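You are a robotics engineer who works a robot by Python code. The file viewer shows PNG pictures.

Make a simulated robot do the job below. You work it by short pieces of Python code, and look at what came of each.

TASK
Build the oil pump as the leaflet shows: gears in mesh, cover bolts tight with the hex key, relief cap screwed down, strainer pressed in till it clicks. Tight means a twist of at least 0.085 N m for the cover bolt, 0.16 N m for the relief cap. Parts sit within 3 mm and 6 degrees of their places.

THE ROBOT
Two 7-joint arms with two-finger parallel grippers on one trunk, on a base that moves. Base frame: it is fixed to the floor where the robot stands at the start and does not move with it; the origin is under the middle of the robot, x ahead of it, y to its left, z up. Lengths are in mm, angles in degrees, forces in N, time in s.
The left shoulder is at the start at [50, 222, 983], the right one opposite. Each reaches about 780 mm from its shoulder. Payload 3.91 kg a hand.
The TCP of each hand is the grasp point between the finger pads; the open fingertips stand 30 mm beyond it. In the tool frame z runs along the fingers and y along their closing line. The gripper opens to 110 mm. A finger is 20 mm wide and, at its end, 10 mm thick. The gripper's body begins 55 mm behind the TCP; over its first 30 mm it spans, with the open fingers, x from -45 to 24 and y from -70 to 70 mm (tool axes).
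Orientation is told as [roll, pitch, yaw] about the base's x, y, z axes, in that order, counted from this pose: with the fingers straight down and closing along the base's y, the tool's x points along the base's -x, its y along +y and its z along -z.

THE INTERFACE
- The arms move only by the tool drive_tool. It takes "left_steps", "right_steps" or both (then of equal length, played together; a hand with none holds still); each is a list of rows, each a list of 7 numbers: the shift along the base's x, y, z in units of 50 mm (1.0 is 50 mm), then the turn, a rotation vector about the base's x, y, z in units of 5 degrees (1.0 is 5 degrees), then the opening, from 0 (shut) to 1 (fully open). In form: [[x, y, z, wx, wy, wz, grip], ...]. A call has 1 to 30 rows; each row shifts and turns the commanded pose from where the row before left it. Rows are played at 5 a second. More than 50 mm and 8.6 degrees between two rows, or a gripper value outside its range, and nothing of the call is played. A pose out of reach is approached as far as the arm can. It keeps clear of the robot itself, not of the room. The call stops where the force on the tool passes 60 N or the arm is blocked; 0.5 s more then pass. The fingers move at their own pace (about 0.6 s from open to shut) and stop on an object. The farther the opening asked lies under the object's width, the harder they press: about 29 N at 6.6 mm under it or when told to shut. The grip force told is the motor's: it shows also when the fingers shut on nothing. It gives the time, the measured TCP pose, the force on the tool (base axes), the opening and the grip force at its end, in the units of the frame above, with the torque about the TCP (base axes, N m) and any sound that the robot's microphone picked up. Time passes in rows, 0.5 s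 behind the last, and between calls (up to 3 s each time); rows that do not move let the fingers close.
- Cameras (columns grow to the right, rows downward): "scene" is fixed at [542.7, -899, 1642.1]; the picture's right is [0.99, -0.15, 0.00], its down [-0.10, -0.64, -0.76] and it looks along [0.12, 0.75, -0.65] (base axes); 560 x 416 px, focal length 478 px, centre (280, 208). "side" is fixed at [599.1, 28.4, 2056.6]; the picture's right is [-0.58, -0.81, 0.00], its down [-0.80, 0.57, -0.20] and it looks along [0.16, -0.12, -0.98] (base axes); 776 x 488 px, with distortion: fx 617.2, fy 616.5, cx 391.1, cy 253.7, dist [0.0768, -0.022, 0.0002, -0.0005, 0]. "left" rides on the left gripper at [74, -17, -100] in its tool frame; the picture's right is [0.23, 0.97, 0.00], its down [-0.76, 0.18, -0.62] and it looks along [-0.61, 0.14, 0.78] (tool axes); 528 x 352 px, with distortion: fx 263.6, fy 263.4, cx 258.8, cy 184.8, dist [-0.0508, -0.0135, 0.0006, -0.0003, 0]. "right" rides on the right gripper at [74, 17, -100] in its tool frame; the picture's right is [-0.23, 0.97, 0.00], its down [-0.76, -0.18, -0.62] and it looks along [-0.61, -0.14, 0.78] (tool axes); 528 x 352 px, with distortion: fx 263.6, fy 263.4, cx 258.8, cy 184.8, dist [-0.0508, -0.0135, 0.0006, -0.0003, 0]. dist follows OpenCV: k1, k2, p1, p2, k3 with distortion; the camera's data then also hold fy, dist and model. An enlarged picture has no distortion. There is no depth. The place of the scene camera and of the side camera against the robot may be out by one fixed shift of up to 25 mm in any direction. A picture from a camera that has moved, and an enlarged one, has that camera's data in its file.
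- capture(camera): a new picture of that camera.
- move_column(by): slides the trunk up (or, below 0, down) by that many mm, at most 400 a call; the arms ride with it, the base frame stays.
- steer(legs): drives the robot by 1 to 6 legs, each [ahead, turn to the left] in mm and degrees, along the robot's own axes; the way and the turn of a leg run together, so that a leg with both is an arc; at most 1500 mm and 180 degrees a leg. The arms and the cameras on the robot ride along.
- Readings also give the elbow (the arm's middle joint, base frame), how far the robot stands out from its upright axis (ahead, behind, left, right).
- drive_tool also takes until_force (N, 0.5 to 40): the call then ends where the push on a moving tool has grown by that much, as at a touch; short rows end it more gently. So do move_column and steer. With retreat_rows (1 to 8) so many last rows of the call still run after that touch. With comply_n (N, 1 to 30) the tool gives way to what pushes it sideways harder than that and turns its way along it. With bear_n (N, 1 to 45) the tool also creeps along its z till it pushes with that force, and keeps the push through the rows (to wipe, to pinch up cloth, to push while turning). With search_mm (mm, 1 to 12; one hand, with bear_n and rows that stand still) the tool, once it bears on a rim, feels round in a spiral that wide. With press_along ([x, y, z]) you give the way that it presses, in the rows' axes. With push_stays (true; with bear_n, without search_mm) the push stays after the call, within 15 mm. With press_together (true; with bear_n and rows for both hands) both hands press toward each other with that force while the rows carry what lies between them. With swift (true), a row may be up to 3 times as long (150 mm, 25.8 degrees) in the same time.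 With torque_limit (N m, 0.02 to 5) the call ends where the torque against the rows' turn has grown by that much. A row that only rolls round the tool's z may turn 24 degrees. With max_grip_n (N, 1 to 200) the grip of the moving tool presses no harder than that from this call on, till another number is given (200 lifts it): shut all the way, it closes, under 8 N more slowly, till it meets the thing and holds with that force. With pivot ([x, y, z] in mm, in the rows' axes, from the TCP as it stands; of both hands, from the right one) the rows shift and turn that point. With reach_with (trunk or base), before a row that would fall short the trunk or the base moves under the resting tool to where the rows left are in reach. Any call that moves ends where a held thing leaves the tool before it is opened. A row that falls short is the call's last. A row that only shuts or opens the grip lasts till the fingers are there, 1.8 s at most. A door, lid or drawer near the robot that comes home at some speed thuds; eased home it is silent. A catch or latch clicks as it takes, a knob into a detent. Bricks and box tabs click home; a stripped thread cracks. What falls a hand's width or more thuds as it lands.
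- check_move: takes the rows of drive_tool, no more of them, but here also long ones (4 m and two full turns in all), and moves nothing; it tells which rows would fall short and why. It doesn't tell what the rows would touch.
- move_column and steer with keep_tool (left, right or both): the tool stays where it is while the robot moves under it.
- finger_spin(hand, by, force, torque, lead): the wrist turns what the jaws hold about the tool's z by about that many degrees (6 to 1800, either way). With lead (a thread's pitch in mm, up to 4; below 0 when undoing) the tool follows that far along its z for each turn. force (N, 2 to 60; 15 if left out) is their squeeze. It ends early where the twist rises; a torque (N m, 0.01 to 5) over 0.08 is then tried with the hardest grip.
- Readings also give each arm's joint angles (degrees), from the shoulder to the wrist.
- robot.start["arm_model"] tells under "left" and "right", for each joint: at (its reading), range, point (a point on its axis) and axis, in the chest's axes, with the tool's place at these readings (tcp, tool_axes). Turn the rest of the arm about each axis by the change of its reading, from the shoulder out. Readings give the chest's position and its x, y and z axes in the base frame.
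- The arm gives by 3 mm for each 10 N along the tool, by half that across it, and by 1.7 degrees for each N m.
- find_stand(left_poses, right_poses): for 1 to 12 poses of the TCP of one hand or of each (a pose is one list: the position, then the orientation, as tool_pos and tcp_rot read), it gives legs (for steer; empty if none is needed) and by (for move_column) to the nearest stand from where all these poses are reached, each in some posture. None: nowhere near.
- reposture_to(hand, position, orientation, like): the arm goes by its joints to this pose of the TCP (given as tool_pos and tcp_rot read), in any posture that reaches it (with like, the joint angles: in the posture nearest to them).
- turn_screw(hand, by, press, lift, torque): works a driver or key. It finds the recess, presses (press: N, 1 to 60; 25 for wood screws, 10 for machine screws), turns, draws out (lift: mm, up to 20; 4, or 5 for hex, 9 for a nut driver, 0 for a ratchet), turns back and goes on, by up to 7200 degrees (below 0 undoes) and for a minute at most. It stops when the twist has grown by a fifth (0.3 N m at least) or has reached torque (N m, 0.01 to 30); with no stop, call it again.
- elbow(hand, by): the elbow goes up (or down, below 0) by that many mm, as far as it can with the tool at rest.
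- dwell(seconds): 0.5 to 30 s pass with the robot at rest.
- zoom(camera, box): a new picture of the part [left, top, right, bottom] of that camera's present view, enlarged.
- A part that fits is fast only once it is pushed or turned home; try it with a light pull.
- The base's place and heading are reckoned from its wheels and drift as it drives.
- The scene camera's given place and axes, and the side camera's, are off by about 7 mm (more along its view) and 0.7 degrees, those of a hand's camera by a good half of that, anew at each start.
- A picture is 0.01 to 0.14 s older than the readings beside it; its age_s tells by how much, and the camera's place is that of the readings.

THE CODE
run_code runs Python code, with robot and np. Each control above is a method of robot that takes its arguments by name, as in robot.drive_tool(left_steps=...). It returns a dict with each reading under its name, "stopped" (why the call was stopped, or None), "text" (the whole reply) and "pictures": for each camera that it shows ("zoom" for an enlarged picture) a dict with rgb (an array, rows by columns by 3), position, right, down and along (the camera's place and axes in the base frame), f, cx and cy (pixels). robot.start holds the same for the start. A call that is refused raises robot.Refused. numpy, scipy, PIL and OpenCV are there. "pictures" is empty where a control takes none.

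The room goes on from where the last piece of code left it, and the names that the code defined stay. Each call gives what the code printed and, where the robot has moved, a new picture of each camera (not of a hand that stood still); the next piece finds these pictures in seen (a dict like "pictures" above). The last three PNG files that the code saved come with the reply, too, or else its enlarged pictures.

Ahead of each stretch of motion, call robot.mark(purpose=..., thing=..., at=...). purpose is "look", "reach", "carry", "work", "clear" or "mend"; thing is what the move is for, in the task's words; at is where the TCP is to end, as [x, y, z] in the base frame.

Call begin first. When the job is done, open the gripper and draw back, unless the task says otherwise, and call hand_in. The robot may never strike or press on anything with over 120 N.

Request:
begin()

```text
The code runs in /workdir/runs/start0.
time: 0.0
left_tool_pos: [339.8, 37.0, 1209.2]
left_tcp_rot: [0.0, -0.1, 0.1]
left_wrist_force: [0.0, 0.0, -0.3]
left_torque: [-0.02, -0.01, 0.02]
left_finger_gap: 109.9
left_grasp_force: 0.0
left_joint angles: [160.0, 2.1, -122.4, 54.0, -19.9, 115.2, -132.9]
left_elbow: [161.9, 218.2, 1257.7]
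right_tool_pos: [303.7, -264.9, 1140.2]
right_tcp_rot: [0.0, 0.1, 0.0]
right_wrist_force: [-0.9, -0.7, -0.1]
right_torque: [0.01, -0.02, 0.03]
right_finger_gap: 110.1
right_grasp_force: 0.0
right_joint angles: [-5.2, 138.0, 44.0, 93.1, -35.4, 111.0, -143.8]
right_elbow: [86.2, -409.6, 1209.8]
trunk travel left (down, up): [-225.0, 257.0]
robot x, y, heading: [2.3, -1.1, 0.1]
stands out: [388.0, 293.0, 293.0, 486.0]
chest position: [-0.9, -0.5, 983.6]
chest axes: [[1.0, 0.0, 0.0], [0.0, 1.0, 0.0], [0.0, 0.0, 1.0]]
at 0 s; pictures: scene, right, left, side
```

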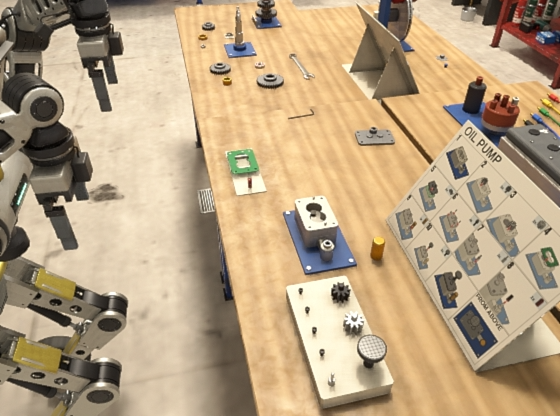

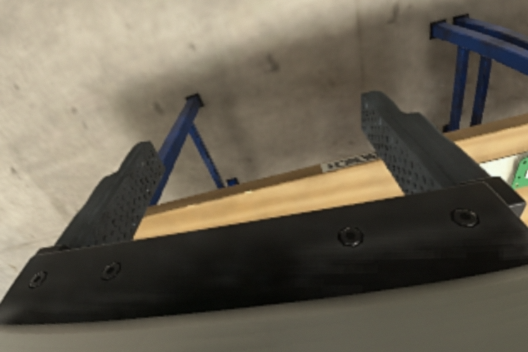

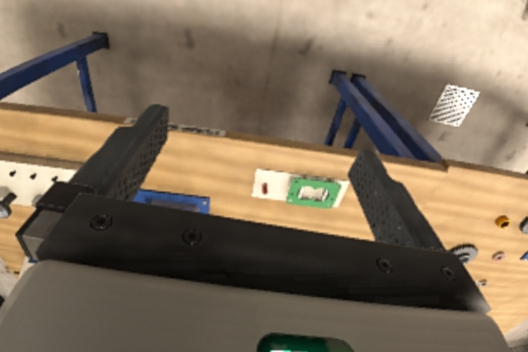

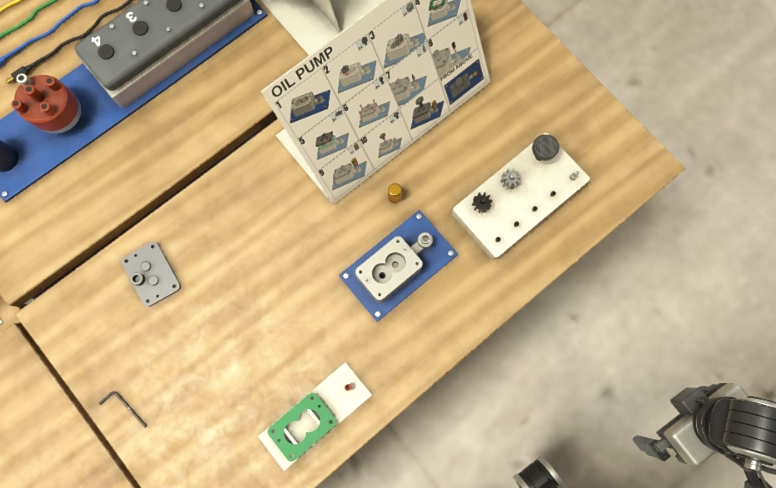

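```python
from PIL import Image
import json
def sv(p,name):
    Image.fromarray(np.asarray(p['rgb']).astype(np.uint8)).save(name)
print(robot.start.keys())
print(robot.start['arm_model'])
for k,v in robot.start['pictures'].items():
    print(k,{a:b for a,b in v.items() if a!='rgb'})
z=robot.zoom(camera='side',box=[255,0,505,205]); 
print({a:b for a,b in z['pictures']['zoom'].items() if a!='rgb'}, z['pictures']['zoom']['rgb'].shape)
sv(z['pictures']['zoom'],'a.png')
z=robot.zoom(camera='scene',box=[380,110,560,380]); sv(z['pictures']['zoom'],'b.png')
```

```text
dict_keys(['stopped', 'text', 'time', 'left_tool_pos', 'left_tcp_rot', 'left_wrist_force', 'left_torque', 'left_finger_gap', 'left_grasp_force', 'left_joint angles', 'left_elbow', 'right_tool_pos', 'right_tcp_rot', 'right_wrist_force', 'right_torque', 'right_finger_gap', 'right_grasp_force', 'right_joint angles', 'right_elbow', 'trunk travel left (down, up)', 'robot x, y, heading', 'stands out', 'chest position', 'chest axes', 'pictures', 'arm_model'])
{'left': {'at': [159.96, 2.15, -122.4, 54.0, -19.9, 115.16, -132.95], 'range': [[-66.0, 170.0], [-23.0, 147.0], [-147.0, 147.0], [2.0, 144.0], [-164.0, 164.0], [-115.0, 115.0], [-172.0, 172.0]], 'point': [[50.0, 157.8, 0.0], [50.0, 222.2, 0.0], [80.6, 225.6, 83.8], [162.2, 216.5, 276.3], [218.6, 166.1, 332.7], [339.5, 36.8, 416.3], [339.5, 36.7, 361.3]], 'axis': [[0.0, -1.0, 0.0], [-0.9394, 0.0, 0.3427], [-0.3425, -0.0374, -0.9388], [0.7863, 0.5354, -0.3082], [-0.6173, 0.6606, -0.4272], [0.7308, 0.6826, -0.0005], [-0.0012, 0.002, 1.0]], 'slides': [False, False, False, False, False, False, False], 'tcp': [339.7, 36.4, 226.3], 'tool_axes': [[-1.0, -0.0017, -0.0012], [-0.0017, 1.0, -0.002], [0.0012, -0.002, -1.0]]}, 'right': {'at': [-5.16, 137.98, 44.05, 93.09, -35.43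, 110.98, -143.78], 'range': [[-66.0, 170.0], [-23.0, 147.0], [-147.0, 147.0], [2.0, 144.0], [-164.0, 164.0], [-115.0, 115.0], [-172.0, 172.0]], 'point': [[50.0, -157.8, 0.0], [50.0, -222.2, 0.0], [56.0, -282.0, 66.1], [85.0, -411.1, 228.2], [156.6, -373.1, 276.4], [304.0, -265.0, 346.6], [304.0, -265.0, 291.6]], 'axis': [[0.0, -1.0, 0.0], [-0.996, 0.0, 0.0899], [0.0668, -0.6694, 0.7399], [-0.6492, 0.534, 0.5417], [0.753, 0.5518, 0.3584], [-0.5913, 0.8065, 0.0006], [0.0, 0.0008, -1.0]], 'slides': [False, False, False, False, False, False, False], 'tcp': [304.0, -264.9, 156.6], 'tool_axes': [[-1.0, -0.0005, 0.0], [-0.0005, 1.0, 0.0008], [0.0, 0.0008, -1.0]]}}
scene {'position': array([ 542.7, -899. , 1642.1]), 'right': array([ 0.9879, -0.1549,  0.    ]), 'down': array([-0.1003, -0.6397, -0.762 ]), 'along': array([ 0.118 ,  0.7528, -0.6476]), 'f': 477.6, 'cx': 280.0, 'cy': 208.0, 'age_s': 0.124}
right {'position': array([ 228.4, -249. , 1238.6]), 'right': array([ 2.278e-01,  9.738e-01, -1.000e-04]), 'down': array([ 0.7604, -0.1779,  0.6247]), 'along': array([ 0.6082, -0.1423, -0.781 ]), 'f': 263.6, 'cx': 258.8, 'cy': 184.8, 'fy': 263.4, 'dist': array([-0.0508, -0.0135,  0.0006, -0.0003,  0.    ]), 'model': 'radial', 'age_s': 0.113}
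left {'position': array([ 265.7,   19.4, 1310.5]), 'right': array([-2.296e-01,  9.733e-01, -8.000e-04]), 'down': array([0.7608, 0.18  , 0.6235]), 'along': array([ 0.607 ,  0.1426, -0.7818]), 'f': 263.6, 'cx': 258.8, 'cy': 184.8, 'fy': 263.4, 'dist': array([-0.0508, -0.0135,  0.0006, -0.0003,  0.    ]), 'model': 'radial', 'age_s': 0.109}
side {'position': array([ 599.1,   28.4, 2056.6]), 'right': array([-0.5806, -0.8142,  0.    ]), 'down': array([-0.7978,  0.5689, -0.1995]), 'along': array([ 0.1624, -0.1158, -0.9799]), 'f': 617.2, 'cx': 391.1, 'cy': 253.7, 'fy': 616.5, 'dist': array([ 0.0768, -0.022 ,  0.0002, -0.0005,  0.    ]), 'model': 'radial', 'age_s': 0.134}
{'position': array([ 599.1,   28.4, 2056.6]), 'right': array([-0.5806, -0.8142,  0.    ]), 'down': array([-0.7978,  0.5689, -0.1995]), 'along': array([ 0.1624, -0.1158, -0.9799]), 'f': 1486.0, 'cx': 414.3, 'cy': 604.3, 'age_s': 0.134} (487, 776, 3)
at 0 s; pictures: a.png, b.png
```

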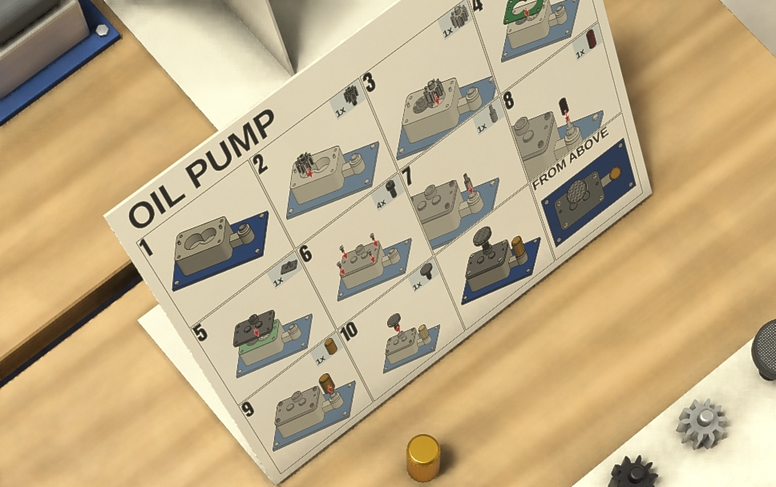

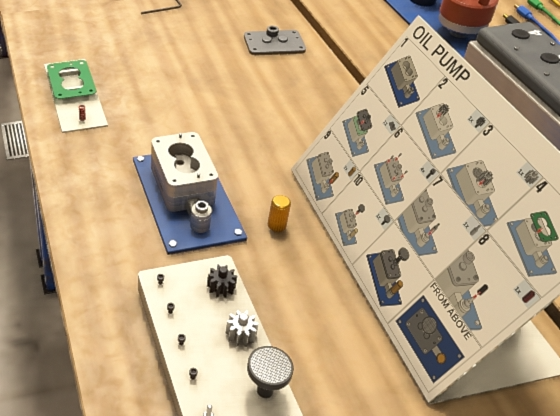

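```python
def zm(cam,cx,cy,w,name=None):
    W,H={'side':(776,488),'scene':(560,416),'left':(528,352),'right':(528,352)}[cam]
    h=w*H/W
    box=[cx-w/2,cy-h/2,cx+w/2,cy+h/2]
    if box[0]<0: box[2]-=box[0]; box[0]=0
    if box[1]<0: box[3]-=box[1]; box[1]=0
    if box[2]>W: box[0]-=box[2]-W; box[2]=W
    if box[3]>H: box[1]-=box[3]-H; box[3]=H
    p=robot.zoom(camera=cam,box=[float(b) for b in box])['pictures']['zoom']
    if name: sv(p,name)
    return p
zm('side',335,100,130,'a.png');zm('side',415,45,130,'b.png');zm('side',365,155,130,'c.png')
```

```text
at 0 s; pictures: a.png, b.png, c.png
```

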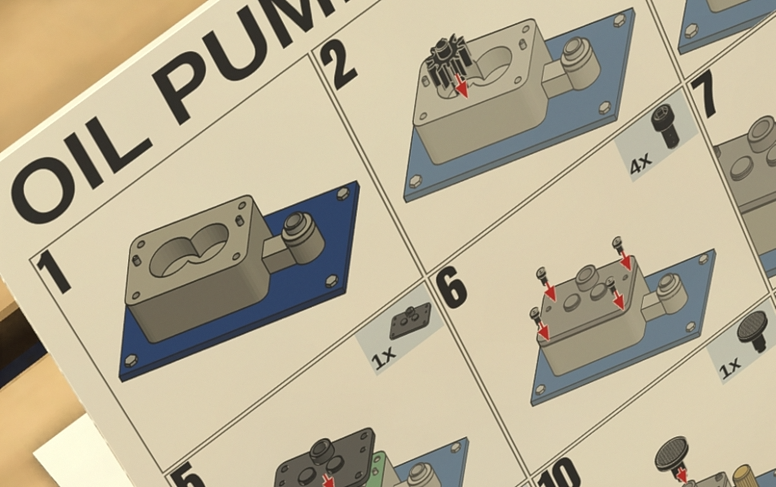

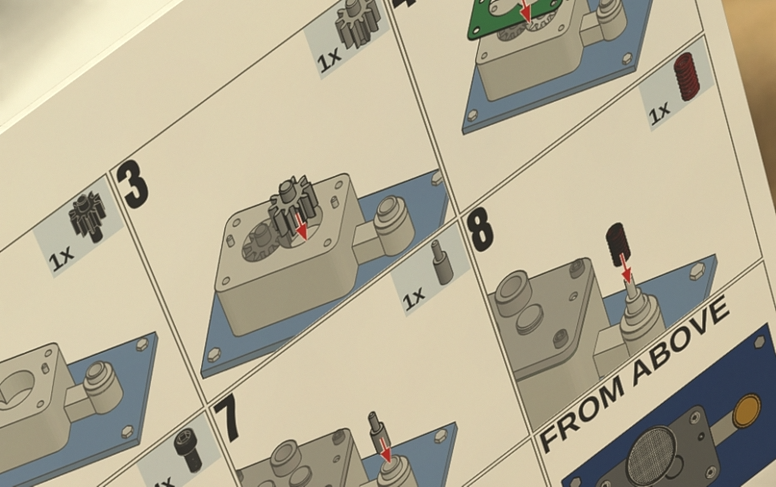

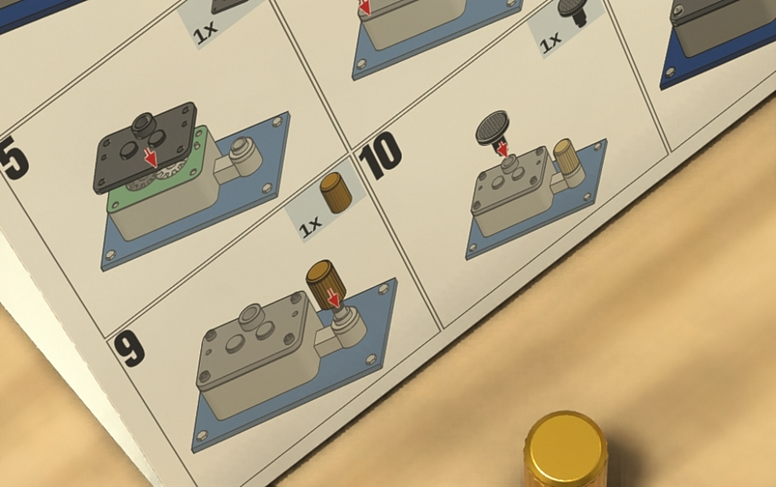

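```python
zm('side',445,90,130,'a.png');zm('scene',500,240,95,'b.png');zm('scene',475,310,95,'c.png')
```

```text
at 0 s; pictures: a.png, b.png, c.png
```

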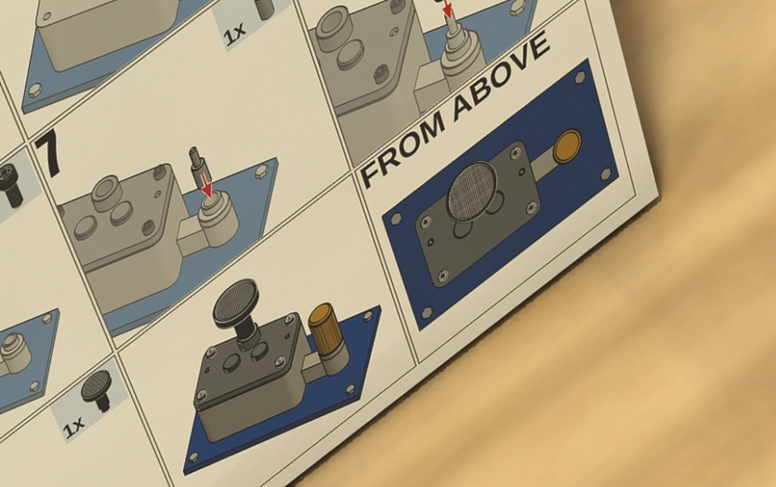

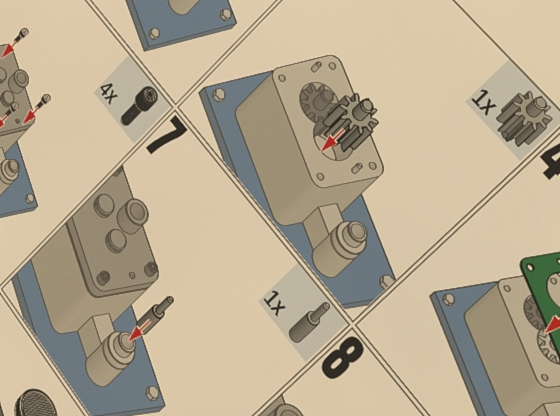

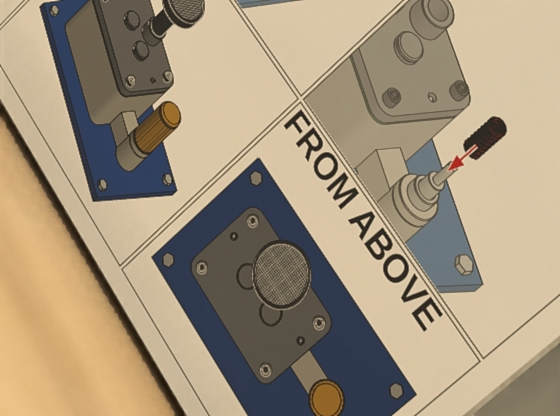

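```python
S_h=zm('side',398,265,130,'a.png');S_t=zm('side',520,195,200,'b.png');S_g=zm('side',315,415,180,'c.png')
```

```text
at 0 s; pictures: a.png, b.png, c.png
```

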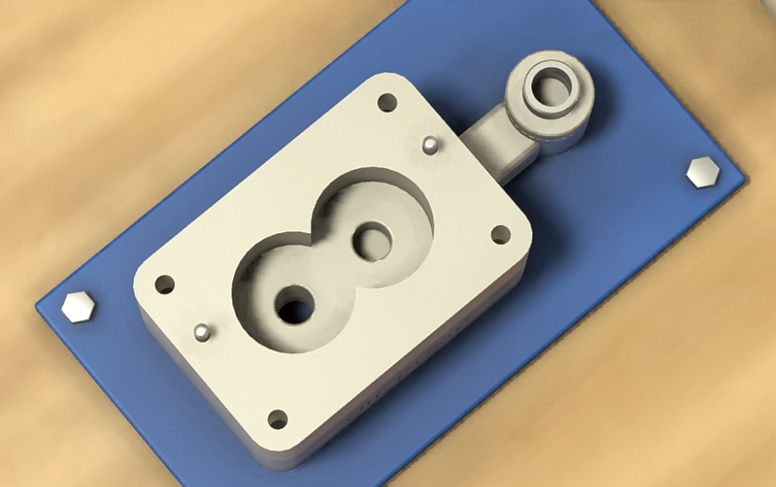

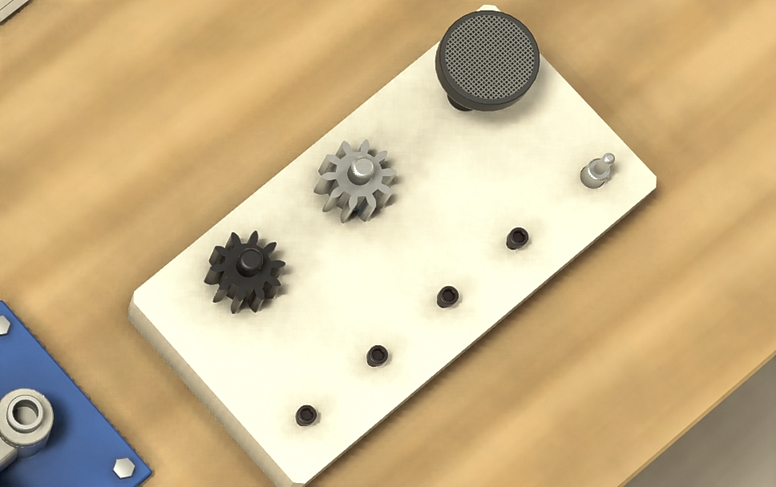

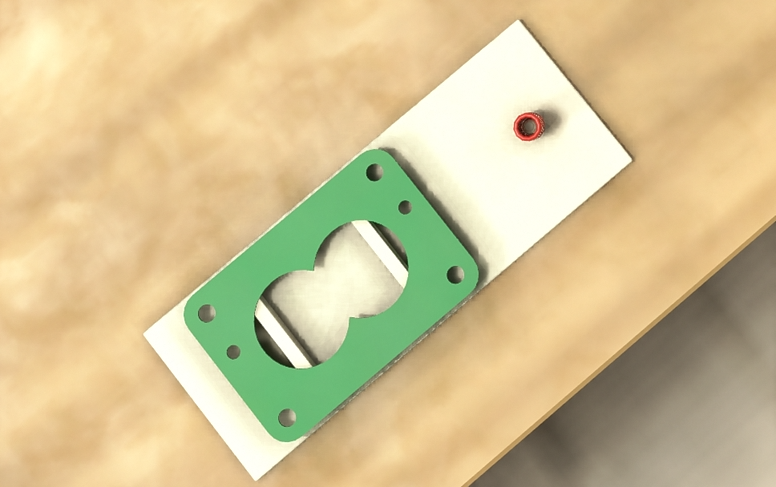

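```python
C_h=zm('scene',325,235,110,'a.png');C_t=zm('scene',340,335,170,'b.png');C_g=zm('scene',248,172,94,'c.png')
```

```text
at 0 s; pictures: a.png, b.png, c.png
```

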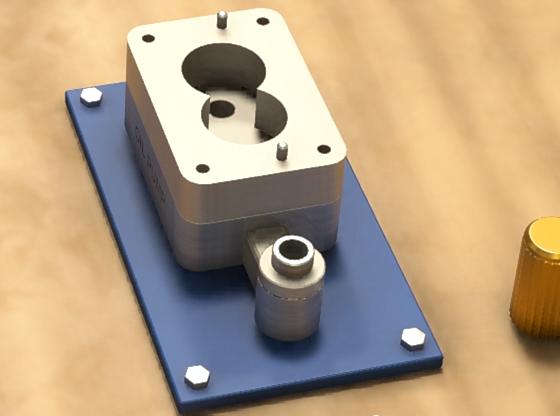

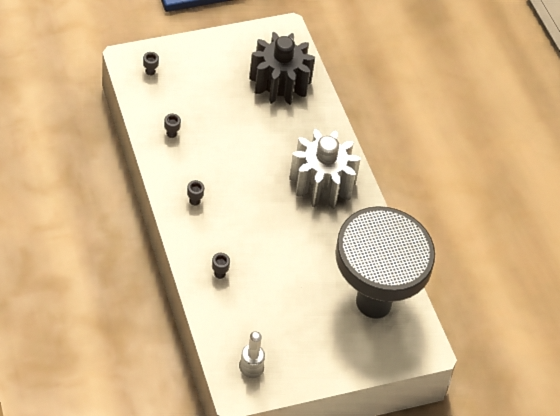

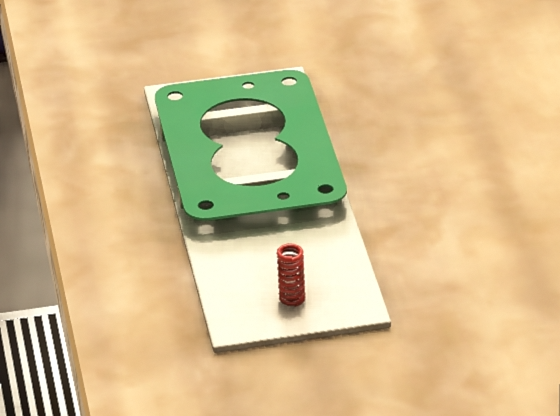

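```python
S_c=zm('side',150,275,130,'a.png');S_k=zm('side',125,410,130,'b.png');C_c=zm('scene',340,128,130,'c.png')
```

```text
at 0 s; pictures: a.png, b.png, c.png
```

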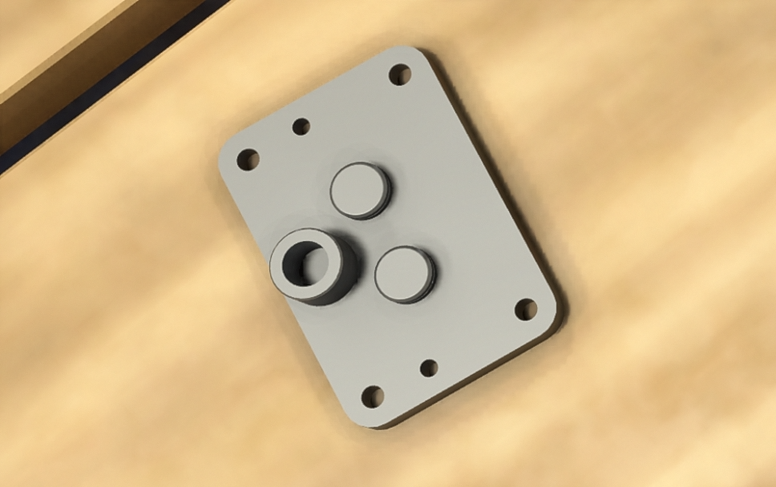

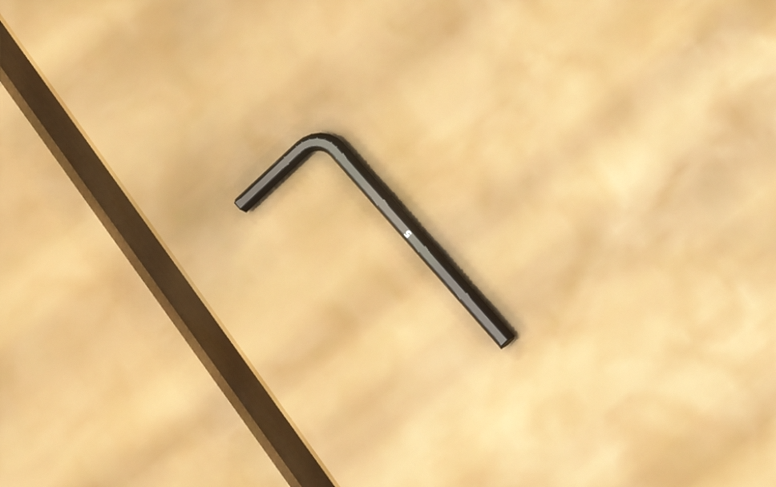

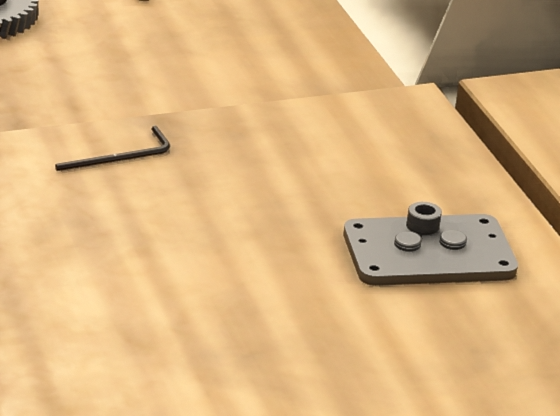

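```python
import cv2
np.set_printoptions(precision=2,suppress=True,linewidth=150)
def ray(p,u,v):
    if 'dist' in p and p.get('dist') is not None:
        K=np.array([[p['f'],0,p['cx']],[0,p.get('fy',p['f']),p['cy']],[0,0,1]])
        x,y=cv2.undistortPoints(np.array([[[u,v]]],float),K,np.array(p['dist']))[0,0]
    else:
        x=(u-p['cx'])/p['f'];y=(v-p['cy'])/p.get('fy',p['f'])
    d=np.array(p['along'])+x*np.array(p['right'])+y*np.array(p['down'])
    return np.array(p['position'],float),d/np.linalg.norm(d)
def tri(*obs):
    A=np.zeros((3,3));b=np.zeros(3);R=[]
    for p,u,v in obs:
        o,d=ray(p,u,v);M=np.eye(3)-np.outer(d,d);A+=M;b+=M@o;R.append((o,d))
    X=np.linalg.solve(A,b)
    return X,[round(float(np.linalg.norm(np.cross(X-o,d))),2) for o,d in R]
def onz(p,u,v,z):
    o,d=ray(p,u,v);return o+d*(z-o[2])/d[2]
def proj(p,X):
    r=np.array(X,float)-p['position'];z=r@p['along'];x=r@p['right']/z;y=r@p['down']/z
    if 'dist' in p and p.get('dist') is not None:
        k1,k2,p1,p2,k3=p['dist'];r2=x*x+y*y;s=1+k1*r2+k2*r2*r2+k3*r2**3
        x,y=x*s+2*p1*x*y+p2*(r2+2*x*x),y*s+p1*(r2+2*y*y)+2*p2*x*y
    return np.array([p['cx']+p['f']*x,p['cy']+p.get('fy',p['f'])*y])
pairs={
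'h_FR':((S_h,387,102),(C_h,324,149)),
'h_NR':((S_h,500.5,234.5),(C_h,203,168.5)),
'h_FL':((S_h,165,284.5),(C_h,263,21)),
'h_NL':((S_h,277.5,419.5),(C_h,148.5,38)),
'pinR_top':((S_h,430,144),(C_h,282.5,145)),
'pinL_top':((S_h,201.5,331),(C_h,222,14)),
'relief':((S_h,552,85),(C_h,293,249)),
'plate_NR':((S_h,703,172),(C_h,197,375)),
'plate_c_NR':((S_h,747,179),(C_h,181,405)),
'dgear':((S_t,251,259),(C_t,284.5,44)),
'igear':((S_t,363,166),(C_t,328.5,144)),
'strainer':((S_t,490,57),(C_t,385.5,247)),
'b1':((S_t,307,414),(C_t,151,58)),
'b2':((S_t,378,354),(C_t,172.5,120)),
'b3':((S_t,449,295),(C_t,196,187)),
'b4':((S_t,518,236),(C_t,221,260)),
'plunger':((S_t,609,158),(C_t,255.5,335)),
'g_FR':((S_g,374.5,172),(C_g,325.5,188.5)),
'g_NR':((S_g,455.5,274),(C_g,205.5,205)),
'g_FL':((S_g,206.5,313),(C_g,289.5,81)),
'g_NL':((S_g,287,417.5),(C_g,175,96)),
'g_pR':((S_g,405,207),(C_g,283.5,196)),
'g_pL':((S_g,233.5,352),(C_g,248.5,86)),
'spring':((S_g,528,126.5),(C_g,290,250)),
'gpl1':((S_g,519,19),(C_g,390,322)),
'gpl2':((S_g,632,159),(C_g,214,347)),
'c1':((S_c,400,74),(C_c,503.5,263)),
'c2':((S_c,248,159.5),(C_c,484,221)),
'c3':((S_c,372.5,397),(C_c,358,226)),
'c4':((S_c,526,309),(C_c,374,268)),
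'cboss':((S_c,305,264),(C_c,424.5,209)),
'k_long':((S_k,507,342),(C_c,56.5,167)),
'k_short':((S_k,241,205),(C_c,154,128)),
}
T={}
for k,v in pairs.items():
    X,e=tri(*v);T[k]=X;print(k,X,e)
```

```text
h_FR [ 792.88 -129.27  918.73] [6.96, 6.96]
h_NR [ 737.33 -133.66  918.72] [7.06, 7.06]
h_FL [785.54 -38.45 919.71] [6.88, 6.88]
h_NL [730.08 -42.7  919.72] [7.07, 7.07]
pinR_top [ 772.93 -131.49  925.81] [6.83, 6.83]
pinL_top [765.57 -38.91 926.8 ] [7.04, 7.04]
relief [ 768.54 -177.24  906.97] [7.22, 7.22]
plate_NR [ 721.8  -207.67  867.79] [7.28, 7.28]
plate_c_NR [ 712.33 -219.17  862.88] [6.93, 6.93]
dgear [ 764.04 -310.25  921.35] [7.29, 7.29]
igear [ 770.12 -384.51  921.03] [7.2, 7.2]
strainer [ 776.06 -463.88  937.74] [6.87, 6.87]
b1 [ 687.53 -291.35  900.18] [7.4, 7.4]
b2 [ 691.32 -338.79  899.79] [7.44, 7.44]
b3 [ 694.98 -386.41  899.54] [7.24, 7.24]
b4 [ 698.9  -433.9   898.68] [7.46, 7.46]
plunger [ 703.02 -489.46  915.25] [7.22, 7.22]
g_FR [649.79 167.14 875.31] [7.61, 7.61]
g_NR [594.34 162.66 875.19] [7.9, 7.9]
g_FL [642.86 257.89 875.6 ] [7.58, 7.58]
g_NL [587.33 253.59 875.3 ] [7.85, 7.85]
g_pR [630.09 164.69 874.93] [7.63, 7.63]
g_pL [622.88 257.42 874.99] [7.6, 7.6]
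spring [626.85 101.58 891.13] [7.51, 7.51]
gpl1 [667.84  80.43 862.53] [7.6, 7.6]
gpl2 [589.77  74.35 862.65] [7.86, 7.86]
c1 [1070.89  258.6   867.87] [6.29, 6.29]
c2 [1075.13  313.71  868.31] [6.18, 6.18]
c3 [984.15 320.91 868.25] [6.57, 6.57]
c4 [979.86 265.64 868.16] [6.64, 6.64]
cboss [1028.84  312.75  883.03] [6.42, 6.42]
k_long [786.67 442.42 864.36] [7.19, 7.19]
k_short [870.75 488.65 865.17] [7.14, 7.14]
at 0 s; pictures: none, as the robot has not moved
```

```python
zm('scene',140,300,300,'a.png')
p=zm('left',300,110,300,'b.png')
zm('right',330,110,400,'c.png')
P0=robot.start['pictures']
for uv in [(318,487),(684,170),(500,326)]:
    print('edge',onz(P0['side'],*uv,860))
print(robot.find_stand(left_poses=[[1027,300,900,0,0,0],[820,450,892,0,0,0],[618,210,900,0,0,0],[761,-86,950,0,0,0]],right_poses=[[761,-86,950,0,0,0],[703,-489,935,0,0,0],[776,-464,950,0,0,0],[850,-180,920,0,0,0]]))
print(robot.find_stand(left_poses=[[820,450,892,0,0,0],[618,210,900,0,0,0],[761,-86,950,0,0,0]],right_poses=[[761,-86,950,0,0,0],[703,-489,935,0,0,0],[776,-464,950,0,0,0],[850,-180,920,0,0,0]]))
print(robot.find_stand(left_poses=[[1027,300,900,0,0,0]]))
print(robot.find_stand(left_poses=[[1027,300,900,0,-35,0]]))
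```

```text
edge [521.82 246.59 860.  ]
edge [ 596.4  -689.73  860.  ]
edge [ 559.77 -201.22  860.  ]
{'stopped': None, 'text': 'legs: None\nby: None', 'legs': None, 'by': None, 'pictures': {}}
{'stopped': None, 'text': 'legs: [[375.0, 0.0]]\nby: 0.0', 'legs': [[375.0, 0.0]], 'by': 0.0, 'pictures': {}}
{'stopped': None, 'text': 'legs: [[0.0, 36.9], [375.0, 0.0], [0.0, -96.9]]\nby: 100.0', 'legs': [[0.0, 36.9], [375.0, 0.0], [0.0, -96.9]], 'by': 100.0, 'pictures': {}}
{'stopped': None, 'text': 'legs: [[0.0, 26.6], [335.4, 0.0], [0.0, -56.6]]\nby: 0.0', 'legs': [[0.0, 26.6], [335.4, 0.0], [0.0, -56.6]], 'by': 0.0, 'pictures': {}}
at 0 s; pictures: scene, side, a.png, b.png, c.png
```

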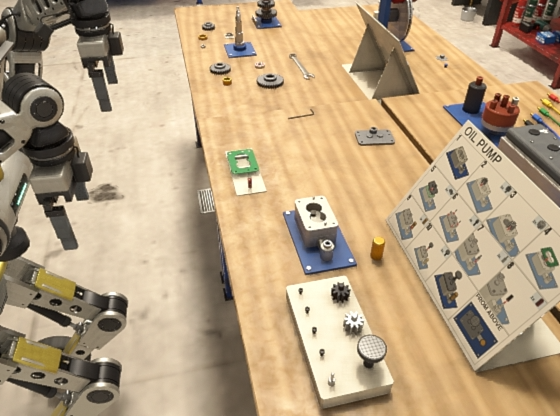

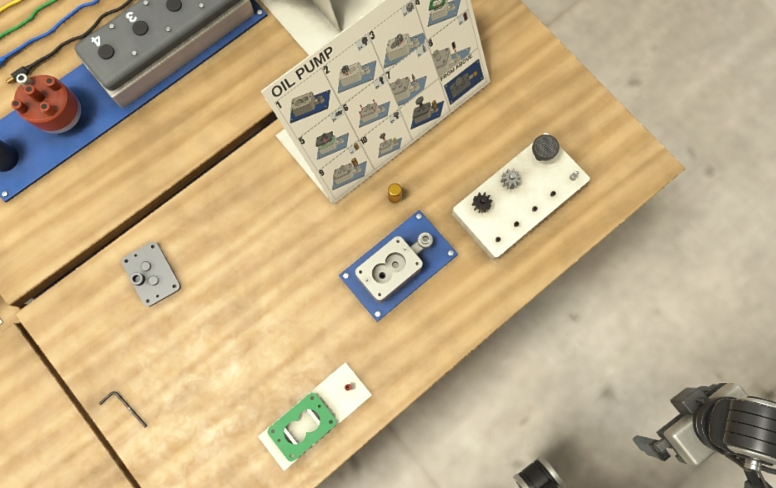

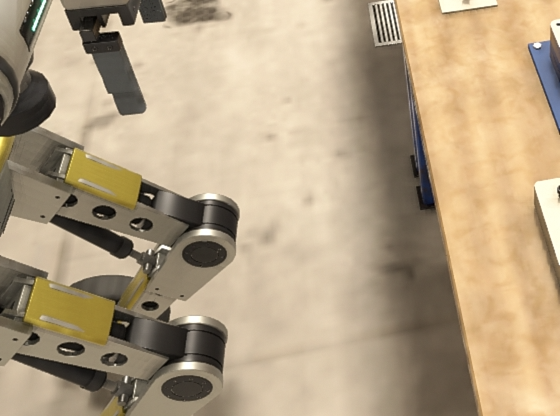

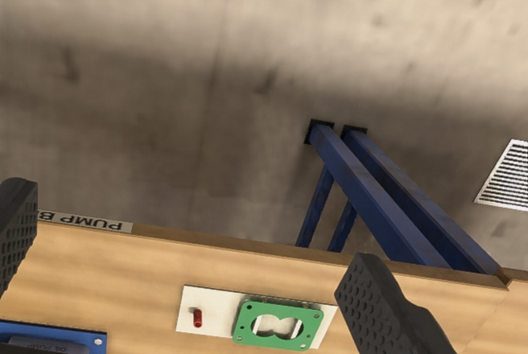

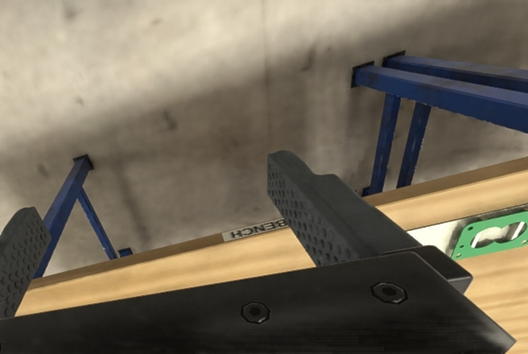

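```python
from scipy.spatial.transform import Rotation as Rot
from scipy.optimize import least_squares
AM=robot.start['arm_model']
R0=np.diag([-1.,1,-1])
def Rrpy(r): return Rot.from_euler('xyz',r,degrees=True).as_matrix()@R0
def rpyR(R): return Rot.from_matrix(R@R0.T).as_euler('xyz',degrees=True)
def fk(h,q):
    m=AM[h];R=np.eye(3);t=np.zeros(3);pts=[]
    for i in range(7):
        a=np.array(m['axis'][i]);p=np.array(m['point'][i]);pts.append(R@p+t)
        Ri=Rot.from_rotvec(a/np.linalg.norm(a)*np.radians(q[i]-m['at'][i])).as_matrix()
        t=R@(p-Ri@p)+t;R=R@Ri
    return R@np.array(m['tcp'])+t,R@np.array(m['tool_axes']).T,pts
def ik(h,pos,R,chest,head=0,q0=None,n=6,seed=0):
    Rb=Rot.from_euler('z',head,degrees=True).as_matrix()
    p=Rb.T@(np.array(pos)-chest);Rt=Rb.T@R
    lo,hi=np.array(AM[h]['range']).T;mid=(lo+hi)/2
    rs=np.random.RandomState(seed);out=[]
    for k in range(n):
        s=np.clip(q0,lo+1,hi-1) if (q0 is not None and k==0) else lo+(hi-lo)*rs.uniform(.1,.9,7)
        def f(q):
            a,b,_=fk(h,q)
            return np.r_[a-p,200*Rot.from_matrix(b@Rt.T).as_rotvec(),1.0*((q-mid)/(hi-lo)*2)**3]
        r=least_squares(f,s,bounds=(lo,hi),max_nfev=60)
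        e=np.linalg.norm(r.fun[:6])
        out.append((e>1,-np.min(np.minimum(r.x-lo,hi-r.x)) if e<=1 else e,r.x,Rb@fk(h,r.x)[2][3]+chest))
    out.sort(key=lambda o:(o[0],o[1]))
    return out
print('knee',tri((P0['side'],535,478),(P0['scene'],113,300)))
for nm,uv in [('chest',(28,185)),('belly',(28,235))]:
    o,d=ray(P0['scene'],*uv)
    for y in (0,-80,-150): print(nm,y,o+d*(y-o[1])/d[1])
for h in ('left','right'):
    pts=np.array(AM[h]['point']);print(np.linalg.norm(pts[3]-pts[1]),np.linalg.norm(pts[5]-pts[3]))
import time
t=time.time()
for cz in (1083,1183):
  chest=np.array([350,0,cz])
  for nm,h,pos,r in [('cover',"left",[1027,290,892],[0,-30,-4]),('coverpl',"left",[761,-86,952],[0,-30,-85]),('gasket',"left",[618,210,903],[0,0,-85]),('gasketpl',"left",[761,-86,950],[0,0,-85]),('key','left',[820,447,891],[0,0,9]),('gear','right',[764,-310,945],[0,0,0]),('gearpl','right',[761,-70,950],[0,0,0]),('keyscrew','right',[733,-42,1020],[0,0,0]),('plunger','right',[703,-489,935],[0,0,0])]:
    o=ik(h,pos,Rrpy(r),chest,n=4)[0];print(cz,nm,o[0],round(o[1],1),o[2].round(0),o[3].round(0))
print(time.time()-t)
```

```text
knee (array([261.52, -98.9 , 711.25]), [7.63, 7.63])
chest 0 [ 128.78    0.   1007.43]
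chest -80 [ 165.61  -80.   1063.91]
chest -150 [ 197.84 -150.   1113.33]
belly 0 [ 82.23   0.   864.36]
belly -80 [123.21 -80.   933.57]
belly -150 [ 159.06 -150.    994.13]
298.2666927432562 288.6648229348356
298.3009386508866 288.66030208534045
1083 cover False -42.5 [ 71.  30. -52.  55.  53. -73.  12.] [ 654.  358. 1007.]
1083 coverpl False -8.5 [ 119.   11. -118.   98.  -53.   38.  163.] [ 662.  262. 1220.]
1083 gasket False -0.0 [ 47.  56. -40. 144. -94. 115. 172.] [541. 461. 972.]
1083 gasketpl False -3.6 [ 117.   -5. -113.   79.  -57.   73.  168.] [ 665.  177. 1212.]
1083 key False -14.8 [104.  -8. 110.  79.  72.  75. 123.] [ 690.  199. 1149.]
1083 gear False -2.6 [139. -20. 143. 108.  47.  56. 129.] [ 597. -129. 1286.]
1083 gearpl True 119.9 [  21.  -23.  -18.  117.  156.  115. -172.] [ 515. -100.  836.]
1083 keyscrew False -28.3 [ 119.   22. -100.  102.  -63.   87. -103.] [ 648. -318. 1217.]
1083 plunger False -18.0 [137.   6. 129. 100.  37.  52. 110.] [ 609. -271. 1290.]
1183 cover False -45.5 [ 62.  27. -51.  48.  50. -61.   9.] [ 647.  341. 1066.]
1183 coverpl False -3.4 [  59.   13.  -66.   97. -114.   78.  169.] [ 656.  269. 1038.]
1183 gasket False -3.1 [  53.   64.  -74.  140. -114.   90.  169.] [ 521.  482. 1099.]
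1183 gasketpl False -0.0 [  70.   -3.  -74.   79. -114.  102.  172.] [ 680.  186. 1086.]
1183 key False -16.7 [ 92.  -6. 114.  76.  82.  68. 122.] [ 698.  208. 1186.]
1183 gear True 29.6 [ 45. -23.  43. 104. 128. 115. 126.] [ 608. -119.  996.]
1183 gearpl True 65.1 [  16.  -23.  -14.  109.  157.  115. -172.] [ 495. -101.  927.]
1183 keyscrew False -34.5 [ 105.   23. -102.  107.  -78.   80.  -98.] [ 673. -321. 1254.]
1183 plunger False -17.1 [119.   7. 130. 100.  60.  47.  96.] [ 663. -274. 1313.]
8.847911834716797
at 0 s; pictures: none, as the robot has not moved
```

```python
def Ryt(yaw,tilt=0,taz=0):
    # fingers down with yaw, then leaning so that the fingers point toward azimuth taz by tilt
    ax=np.array([np.sin(np.radians(taz)),-np.cos(np.radians(taz)),0])
    return Rot.from_rotvec(ax*np.radians(tilt)).as_matrix()@Rrpy([0,0,yaw])
print(Ryt(176,30,-4)[:,2])
qL=np.array(AM['left']['at']);qR=np.array(AM['right']['at'])
for cz in (983,1083,1183):
  chest=np.array([350,0,cz])
  for nm,h,pos,R in [('gasket',"left",[618,210,903],Ryt(94)),('gasketpl',"left",[761,-86,950],Ryt(94)),('cover',"left",[1015,290,888],Ryt(176,25,-4)),('coverpl',"left",[761,-74,948],Ryt(95,25,-85)),('key','left',[820,447,891],Ryt(189)),('key','left',[820,447,891],Ryt(9)),('gear','right',[764,-310,945],Ryt(0)),('gear','right',[764,-310,945],Ryt(-90)),('gearpl','right',[761,-70,950],Ryt(0)),('gearpl','right',[761,-70,950],Ryt(-90)),('keyscrew','right',[733,-42,1020],Ryt(-90)),('plunger','right',[703,-489,935],Ryt(-90))]:
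    o=ik(h,pos,R,chest,q0=qL if h=='left' else qR,n=1)[0];print(cz,nm,o[0],round(o[1],1),o[2].round(0),o[3].round(0))
```

```text
[ 0.5  -0.03 -0.87]
983 gasket False -5.4 [121.  64. -94. 139. -64.  95. -11.] [ 527.  482. 1057.]
983 gasketpl False -19.3 [120.  -4. -99.  71. -58.  90. -14.] [ 658.  183. 1128.]
983 cover False -41.7 [ 98.  33. -91.  51. -93.  73.  15.] [ 658.  367. 1021.]
983 coverpl False -36.7 [ 123.   14. -105.   92.  -52.   60.  -15.] [ 649.  274. 1139.]
983 key True 364.7 [ 131.   24. -147.  144. -127.   86. -172.] [ 619.  332. 1152.]
983 key False -12.1 [ 111.   64. -101.   76.  -83.  100. -160.] [ 538.  482. 1031.]
983 gear False -20.0 [ -32.  127.   42.  101.  -59.   88. -147.] [ 513. -452. 1136.]
983 gear False -17.8 [-29. 129.  37. 101. -57.  85. -59.] [ 509. -445. 1148.]
983 gearpl True 27.2 [ -66.  147.   90.  103.  -68.   93. -109.] [ 638. -368. 1089.]
983 gearpl True 27.2 [-66. 147.  90. 103. -68.  93. -19.] [ 638. -368. 1089.]
983 keyscrew True 48.7 [-55. 147.  90. 103. -57.  92. -17.] [ 614. -368. 1132.]
983 plunger False -26.7 [  2. 120.  -4.  94. -60.  86. -88.] [ 415. -480. 1133.]
1083 gasket False -0.0 [ 98.  66. -96. 144. -87.  88.  -8.] [ 537.  487. 1101.]
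1083 gasketpl False -20.3 [ 110.   -3. -103.   79.  -68.   81.   -9.] [ 681.  189. 1178.]
1083 cover False -50.6 [ 87.  34. -88.  54. -99.  64.  17.] [ 657.  373. 1069.]
1083 coverpl False -37.0 [ 112.   14. -108.   97.  -66.   51.   -9.] [ 675.  276. 1186.]
1083 key True 350.2 [ 118.   28. -147.  143. -134.   90. -172.] [ 646.  350. 1193.]
1083 key False -13.2 [  92.   67.  -94.   79.  -89.   89. -159.] [ 534.  488. 1087.]
1083 gear False -21.6 [ -40.  125.   35.  108.  -67.   73. -144.] [ 529. -458. 1213.]
1083 gear False -19.8 [-38. 127.  32. 108. -65.  71. -55.] [ 529. -453. 1221.]
1083 gearpl True 26.5 [ -66.  147.   73.  109.  -72.   75. -108.] [ 640. -368. 1183.]
1083 gearpl True 26.5 [-66. 147.  73. 109. -72.  75. -18.] [ 640. -368. 1183.]
1083 keyscrew True 37.1 [-66. 147.  87. 111. -68.  85. -13.] [ 638. -368. 1188.]
1083 plunger False -34.1 [ -2. 113. -11. 100. -69.  75. -84.] [ 423. -498. 1195.]
1183 gasket False -3.6 [  74.   65.  -97.  140. -111.   82.   -9.] [ 538.  483. 1140.]
1183 gasketpl False -20.2 [  95.   -3. -104.   79.  -83.   77.   -5.] [ 696.  188. 1203.]
1183 cover False -44.5 [  76.   30.  -87.   47. -102.   54.   15.] [ 659.  356. 1119.]
1183 coverpl False -36.9 [  95.   14. -108.   97.  -85.   48.   -5.] [ 693.  275. 1204.]
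1183 key True 210.1 [  70.   36. -147.    2. -164.  -95. -172.] [ 626.  390. 1084.]
1183 key False -12.3 [  76.   65.  -89.   76.  -93.   77. -160.] [ 541.  482. 1147.]
1183 gear False -14.2 [ -52.  129.   29.  108.  -74.   57. -141.] [ 563. -448. 1289.]
1183 gear False -15.1 [-51. 130.  27. 108. -73.  55. -51.] [ 564. -445. 1294.]
1183 gearpl True 48.5 [ -66.  147.   56.  114.  -80.   55. -107.] [ 641. -370. 1278.]
1183 gearpl True 48.5 [-66. 147.  56. 114. -80.  55. -17.] [ 641. -370. 1278.]
1183 keyscrew True 43.3 [-66. 147.  70. 117. -75.  67. -12.] [ 640. -369. 1282.]
1183 plunger False -35.4 [ 34.  90. -45. 100. -92.  80. -80.] [ 421. -520. 1178.]
at 0 s; pictures: none, as the robot has not moved
```

```python
print('leaf BL',tri((P0['side'],335,202),(P0['scene'],388,225)))
print('leaf TL',tri((P0['side'],263,90),(P0['scene'],468,120)))
print('leaf BR',tri((P0['side'],491,83),(P0['scene'],474,369)))
print('cap',tri((P0['side'],394.5,190),(P0['scene'],378.5,240)))
qN=np.array([105,22,-102,105,-75,80,-10.])
for cz in (983,1083,1133):
  chest=np.array([330,0,cz])
  for nm,h,pos,R in [('gasket',"left",[618,210,903],Ryt(94)),('gasketpl',"left",[761,-86,950],Ryt(94)),('cover',"left",[1015,290,888],Ryt(176,25,-4)),('coverpl',"left",[761,-74,948],Ryt(95,25,-85)),('key','left',[820,447,891],Ryt(9)),('gear','right',[764,-310,1000],Ryt(-90)),('gearpl','right',[761,-70,950],Ryt(-90)),('keyscrew','right',[733,-42,1020],Ryt(-90)),('plunger','right',[703,-489,935],Ryt(-90)),('bolt','right',[690,-290,925],Ryt(-90)),('cap','right',[850,-180,925],Ryt(-90))]:
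    o=ik(h,pos,R,chest,q0=qL if h=='left' else qN,n=1)[0];print(cz,nm,o[0],round(o[1],1),o[2].round(0),o[3].round(0))
```

```text
leaf BL (array([945.9 , -82.51, 850.19]), [6.16, 6.16])
leaf TL (array([1087.51,  -68.49, 1123.73]), [5.91, 5.91])
leaf BR (array([ 966.55, -490.2 ,  862.28]), [4.79, 4.79])
cap (array([ 881.65, -184.71,  906.74]), [6.89, 6.89])
983 gasket False -9.3 [120.  63. -96. 135. -65.  95. -14.] [ 514.  477. 1060.]
983 gasketpl False -17.4 [ 121.   -6. -102.   65.  -56.   90.  -19.] [ 635.  174. 1129.]
983 cover False -37.2 [ 99.  27. -94.  39. -88.  72.   9.] [ 651.  338. 1026.]
983 coverpl False -35.6 [ 121.   13. -105.   87.  -51.   62.  -18.] [ 634.  268. 1132.]
983 key False -9.8 [ 110.   60. -102.   70.  -83.   99. -162.] [ 536.  471. 1035.]
983 gear False -9.4 [ 131.   54. -109.   89.  -66.  106.  -55.] [ 527. -451. 1105.]
983 gearpl False -24.7 [ 122.   23. -103.   91.  -61.   90.  -26.] [ 620. -322. 1129.]
983 keyscrew False -19.5 [ 131.   18. -101.   86.  -52.   95.  -24.] [ 601. -295. 1170.]
983 plunger False -2.1 [117.  81. -94.  90. -86. 113. -80.] [ 439. -513. 1012.]
983 bolt False -13.0 [ 122.   68. -100.  116.  -71.  102.  -41.] [ 493. -490. 1049.]
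983 cap False -21.8 [ 115.   30. -106.   75.  -68.   93.  -48.] [ 623. -357. 1092.]
1083 gasket False -4.1 [ 99.  65. -97. 140. -87.  88. -11.] [ 524.  483. 1104.]
1083 gasketpl False -19.7 [ 106.   -3. -100.   73.  -71.   84.  -12.] [ 665.  185. 1163.]
1083 cover False -40.5 [ 87.  28. -87.  42. -97.  64.  11.] [ 651.  346. 1068.]
1083 coverpl False -35.6 [ 112.   13. -110.   93.  -62.   51.  -15.] [ 656.  269. 1187.]
1083 key False -11.2 [  93.   63.  -95.   73.  -88.   88. -161.] [ 533.  478. 1089.]
1083 gear False -17.9 [ 116.   61. -103.  100.  -76.   97.  -52.] [ 529. -472. 1150.]
1083 gearpl False -31.6 [ 109.   25. -103.   98.  -74.   83.  -20.] [ 644. -332. 1168.]
1083 keyscrew False -28.5 [ 119.   21. -102.   97.  -63.   87.  -17.] [ 630. -312. 1219.]
1083 plunger False -16.9 [ 84.  86. -76.  96. -89.  98. -80.] [ 419. -518. 1084.]
1083 bolt False -22.0 [100.  72. -95. 122. -85.  92. -40.] [ 491. -499. 1102.]
1083 cap False -29.1 [ 102.   34. -103.   80.  -79.   86.  -45.] [ 634. -371. 1132.]
1133 gasket False -4.8 [ 86.  64. -96. 139. -98.  85. -11.] [ 526.  482. 1121.]
1133 gasketpl False -19.6 [ 101.   -3. -102.   75.  -76.   80.  -10.] [ 672.  185. 1183.]
1133 cover False -37.6 [ 81.  27. -87.  40. -99.  59.  10.] [ 652.  339. 1093.]
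1133 coverpl False -37.3 [  99.   14. -104.   93.  -77.   54.  -10.] [ 670.  277. 1175.]
1133 key False -10.9 [  85.   62.  -92.   72.  -90.   83. -161.] [ 535.  476. 1117.]
1133 gear False -22.4 [ 107.   63. -100.  102.  -82.   93.  -51.] [ 529. -477. 1174.]
1133 gearpl False -34.1 [ 101.   26. -103.   99.  -81.   81.  -18.] [ 652. -334. 1183.]
1133 keyscrew False -31.8 [ 112.   22. -102.  101.  -70.   83.  -14.] [ 643. -315. 1238.]
1133 plunger False -25.3 [ 69.  87. -70.  97. -91.  90. -80.] [ 416. -518. 1127.]
1133 bolt False -21.8 [ 88.  72. -92. 122. -92.  87. -40.] [ 491. -499. 1129.]
1133 cap False -32.3 [  95.   34. -101.   81.  -85.   83.  -44.] [ 637. -372. 1150.]
at 0 s; pictures: none, as the robot has not moved
```

```python
LAST={}
def show(r,hands=('left','right')):
    global LAST
    LAST=r
    if r.get('stopped'): print('STOPPED',r['stopped'])
    for h in hands:
        if h+'_tool_pos' in r:
            print(h,r[h+'_tool_pos'],r[h+'_tcp_rot'],'F',r[h+'_wrist_force'],'T',r[h+'_torque'],'gap',r[h+'_finger_gap'],r[h+'_grasp_force'],'q',np.round(r[h+'_joint angles']).tolist())
    known=('time','left_','right_','trunk travel','robot x','stands out','chest','at ')
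    for l in r['text'].split('\n'):
        if not l.startswith(known): print('  >',l)
robot.mark(purpose='reach',thing='drive gear',at=[634,-265,1240])
r=robot.move_column(by=100);show(r)
r=robot.steer(legs=[[330,0]]);print(r['text']);LAST=r
```

```text
left [340.0, 35.8, 1309.1] [0.0, -0.1, 0.1] F [0.1, 0.4, 0.5] T [0.01, -0.01, 0.0] gap 109.9 0.1 q [160.0, 2.0, -122.0, 54.0, -20.0, 115.0, -133.0]
right [304.6, -263.6, 1239.3] [0.1, 0.1, 0.0] F [1.0, -0.2, 0.4] T [-0.01, 0.0, 0.04] gap 110.1 0.1 q [-5.0, 138.0, 44.0, 93.0, -36.0, 111.0, -144.0]
time: 4.3
left_tool_pos: [673.1, 37.1, 1309.3]
left_tcp_rot: [0.0, -0.1, 0.2]
left_wrist_force: [-0.2, 0.9, -0.8]
left_torque: [0.01, 0.0, -0.01]
left_finger_gap: 109.9
left_grasp_force: 0.1
left_joint angles: [160.0, 2.0, -122.5, 53.7, -19.8, 115.4, -133.0]
left_elbow: [493.9, 215.9, 1358.2]
right_tool_pos: [638.7, -263.7, 1240.6]
right_tcp_rot: [0.0, 0.1, 0.1]
right_wrist_force: [-0.1, 0.3, -0.3]
right_torque: [0.0, 0.01, 0.03]
right_finger_gap: 110.1
right_grasp_force: 0.0
right_joint angles: [-5.2, 138.1, 44.1, 92.9, -35.4, 111.1, -143.8]
right_elbow: [417.8, -408.4, 1309.4]
trunk travel left (down, up): [-324.0, 158.0]
robot x, y, heading: [337.3, -2.1, 0.2]
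stands out: [388.0, 293.0, 293.0, 486.0]
chest position: [333.7, 1.1, 1082.2]
chest axes: [[1.0, 0.0018, -0.0002], [-0.0018, 1.0, 0.0], [0.0002, 0.0, 1.0]]
at 4 s; pictures: scene, right, left, side
```

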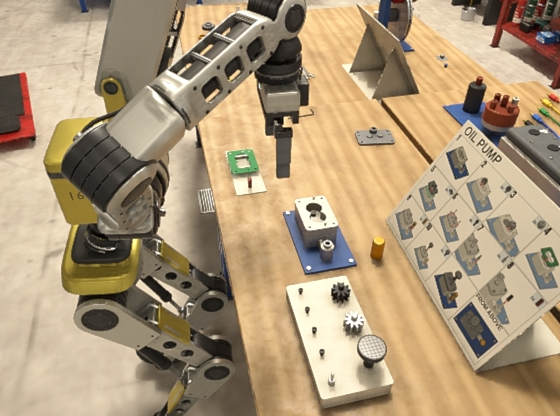

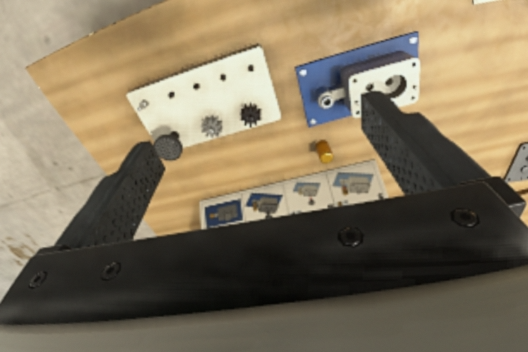

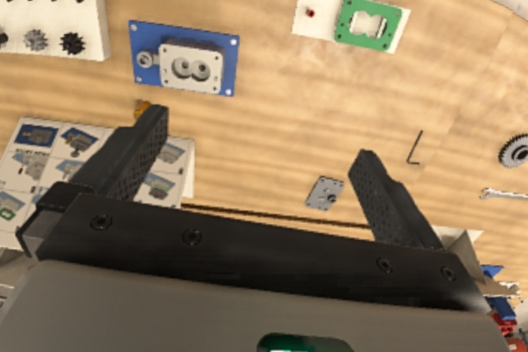

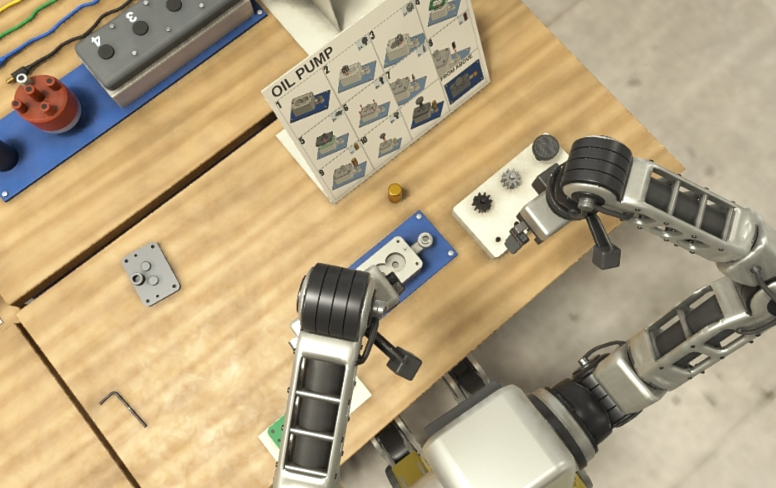

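```python
ST1=LAST
L1_h=zm('left',185,60,150,'a.png');R1_h=zm('right',358,80,150,'b.png');R1_t=zm('right',203,100,170,'c.png')
L1_full=seen['left'];R1_full=seen['right']
for p in (L1_h,R1_h,R1_t): print({a:b for a,b in p.items() if a!='rgb'})
```

```text
{'position': array([ 598.7,   18.7, 1411. ]), 'right': array([-0.23,  0.97, -0.  ]), 'down': array([0.76, 0.18, 0.62]), 'along': array([ 0.61,  0.14, -0.78]), 'f': 851.5, 'cx': 515.7, 'cy': 597.3, 'age_s': 0.108}
{'position': array([ 564.1, -247.6, 1339. ]), 'right': array([0.23, 0.97, 0.  ]), 'down': array([ 0.76, -0.18,  0.62]), 'along': array([ 0.61, -0.14, -0.78]), 'f': 854.2, 'cx': -74.8, 'cy': 532.2, 'age_s': 0.112}
{'position': array([ 564.1, -247.6, 1339. ]), 'right': array([0.23, 0.97, 0.  ]), 'down': array([ 0.76, -0.18,  0.62]), 'along': array([ 0.61, -0.14, -0.78]), 'f': 784.5, 'cx': 437.1, 'cy': 437.7, 'age_s': 0.112}
at 4 s; pictures: a.png, b.png, c.png
```

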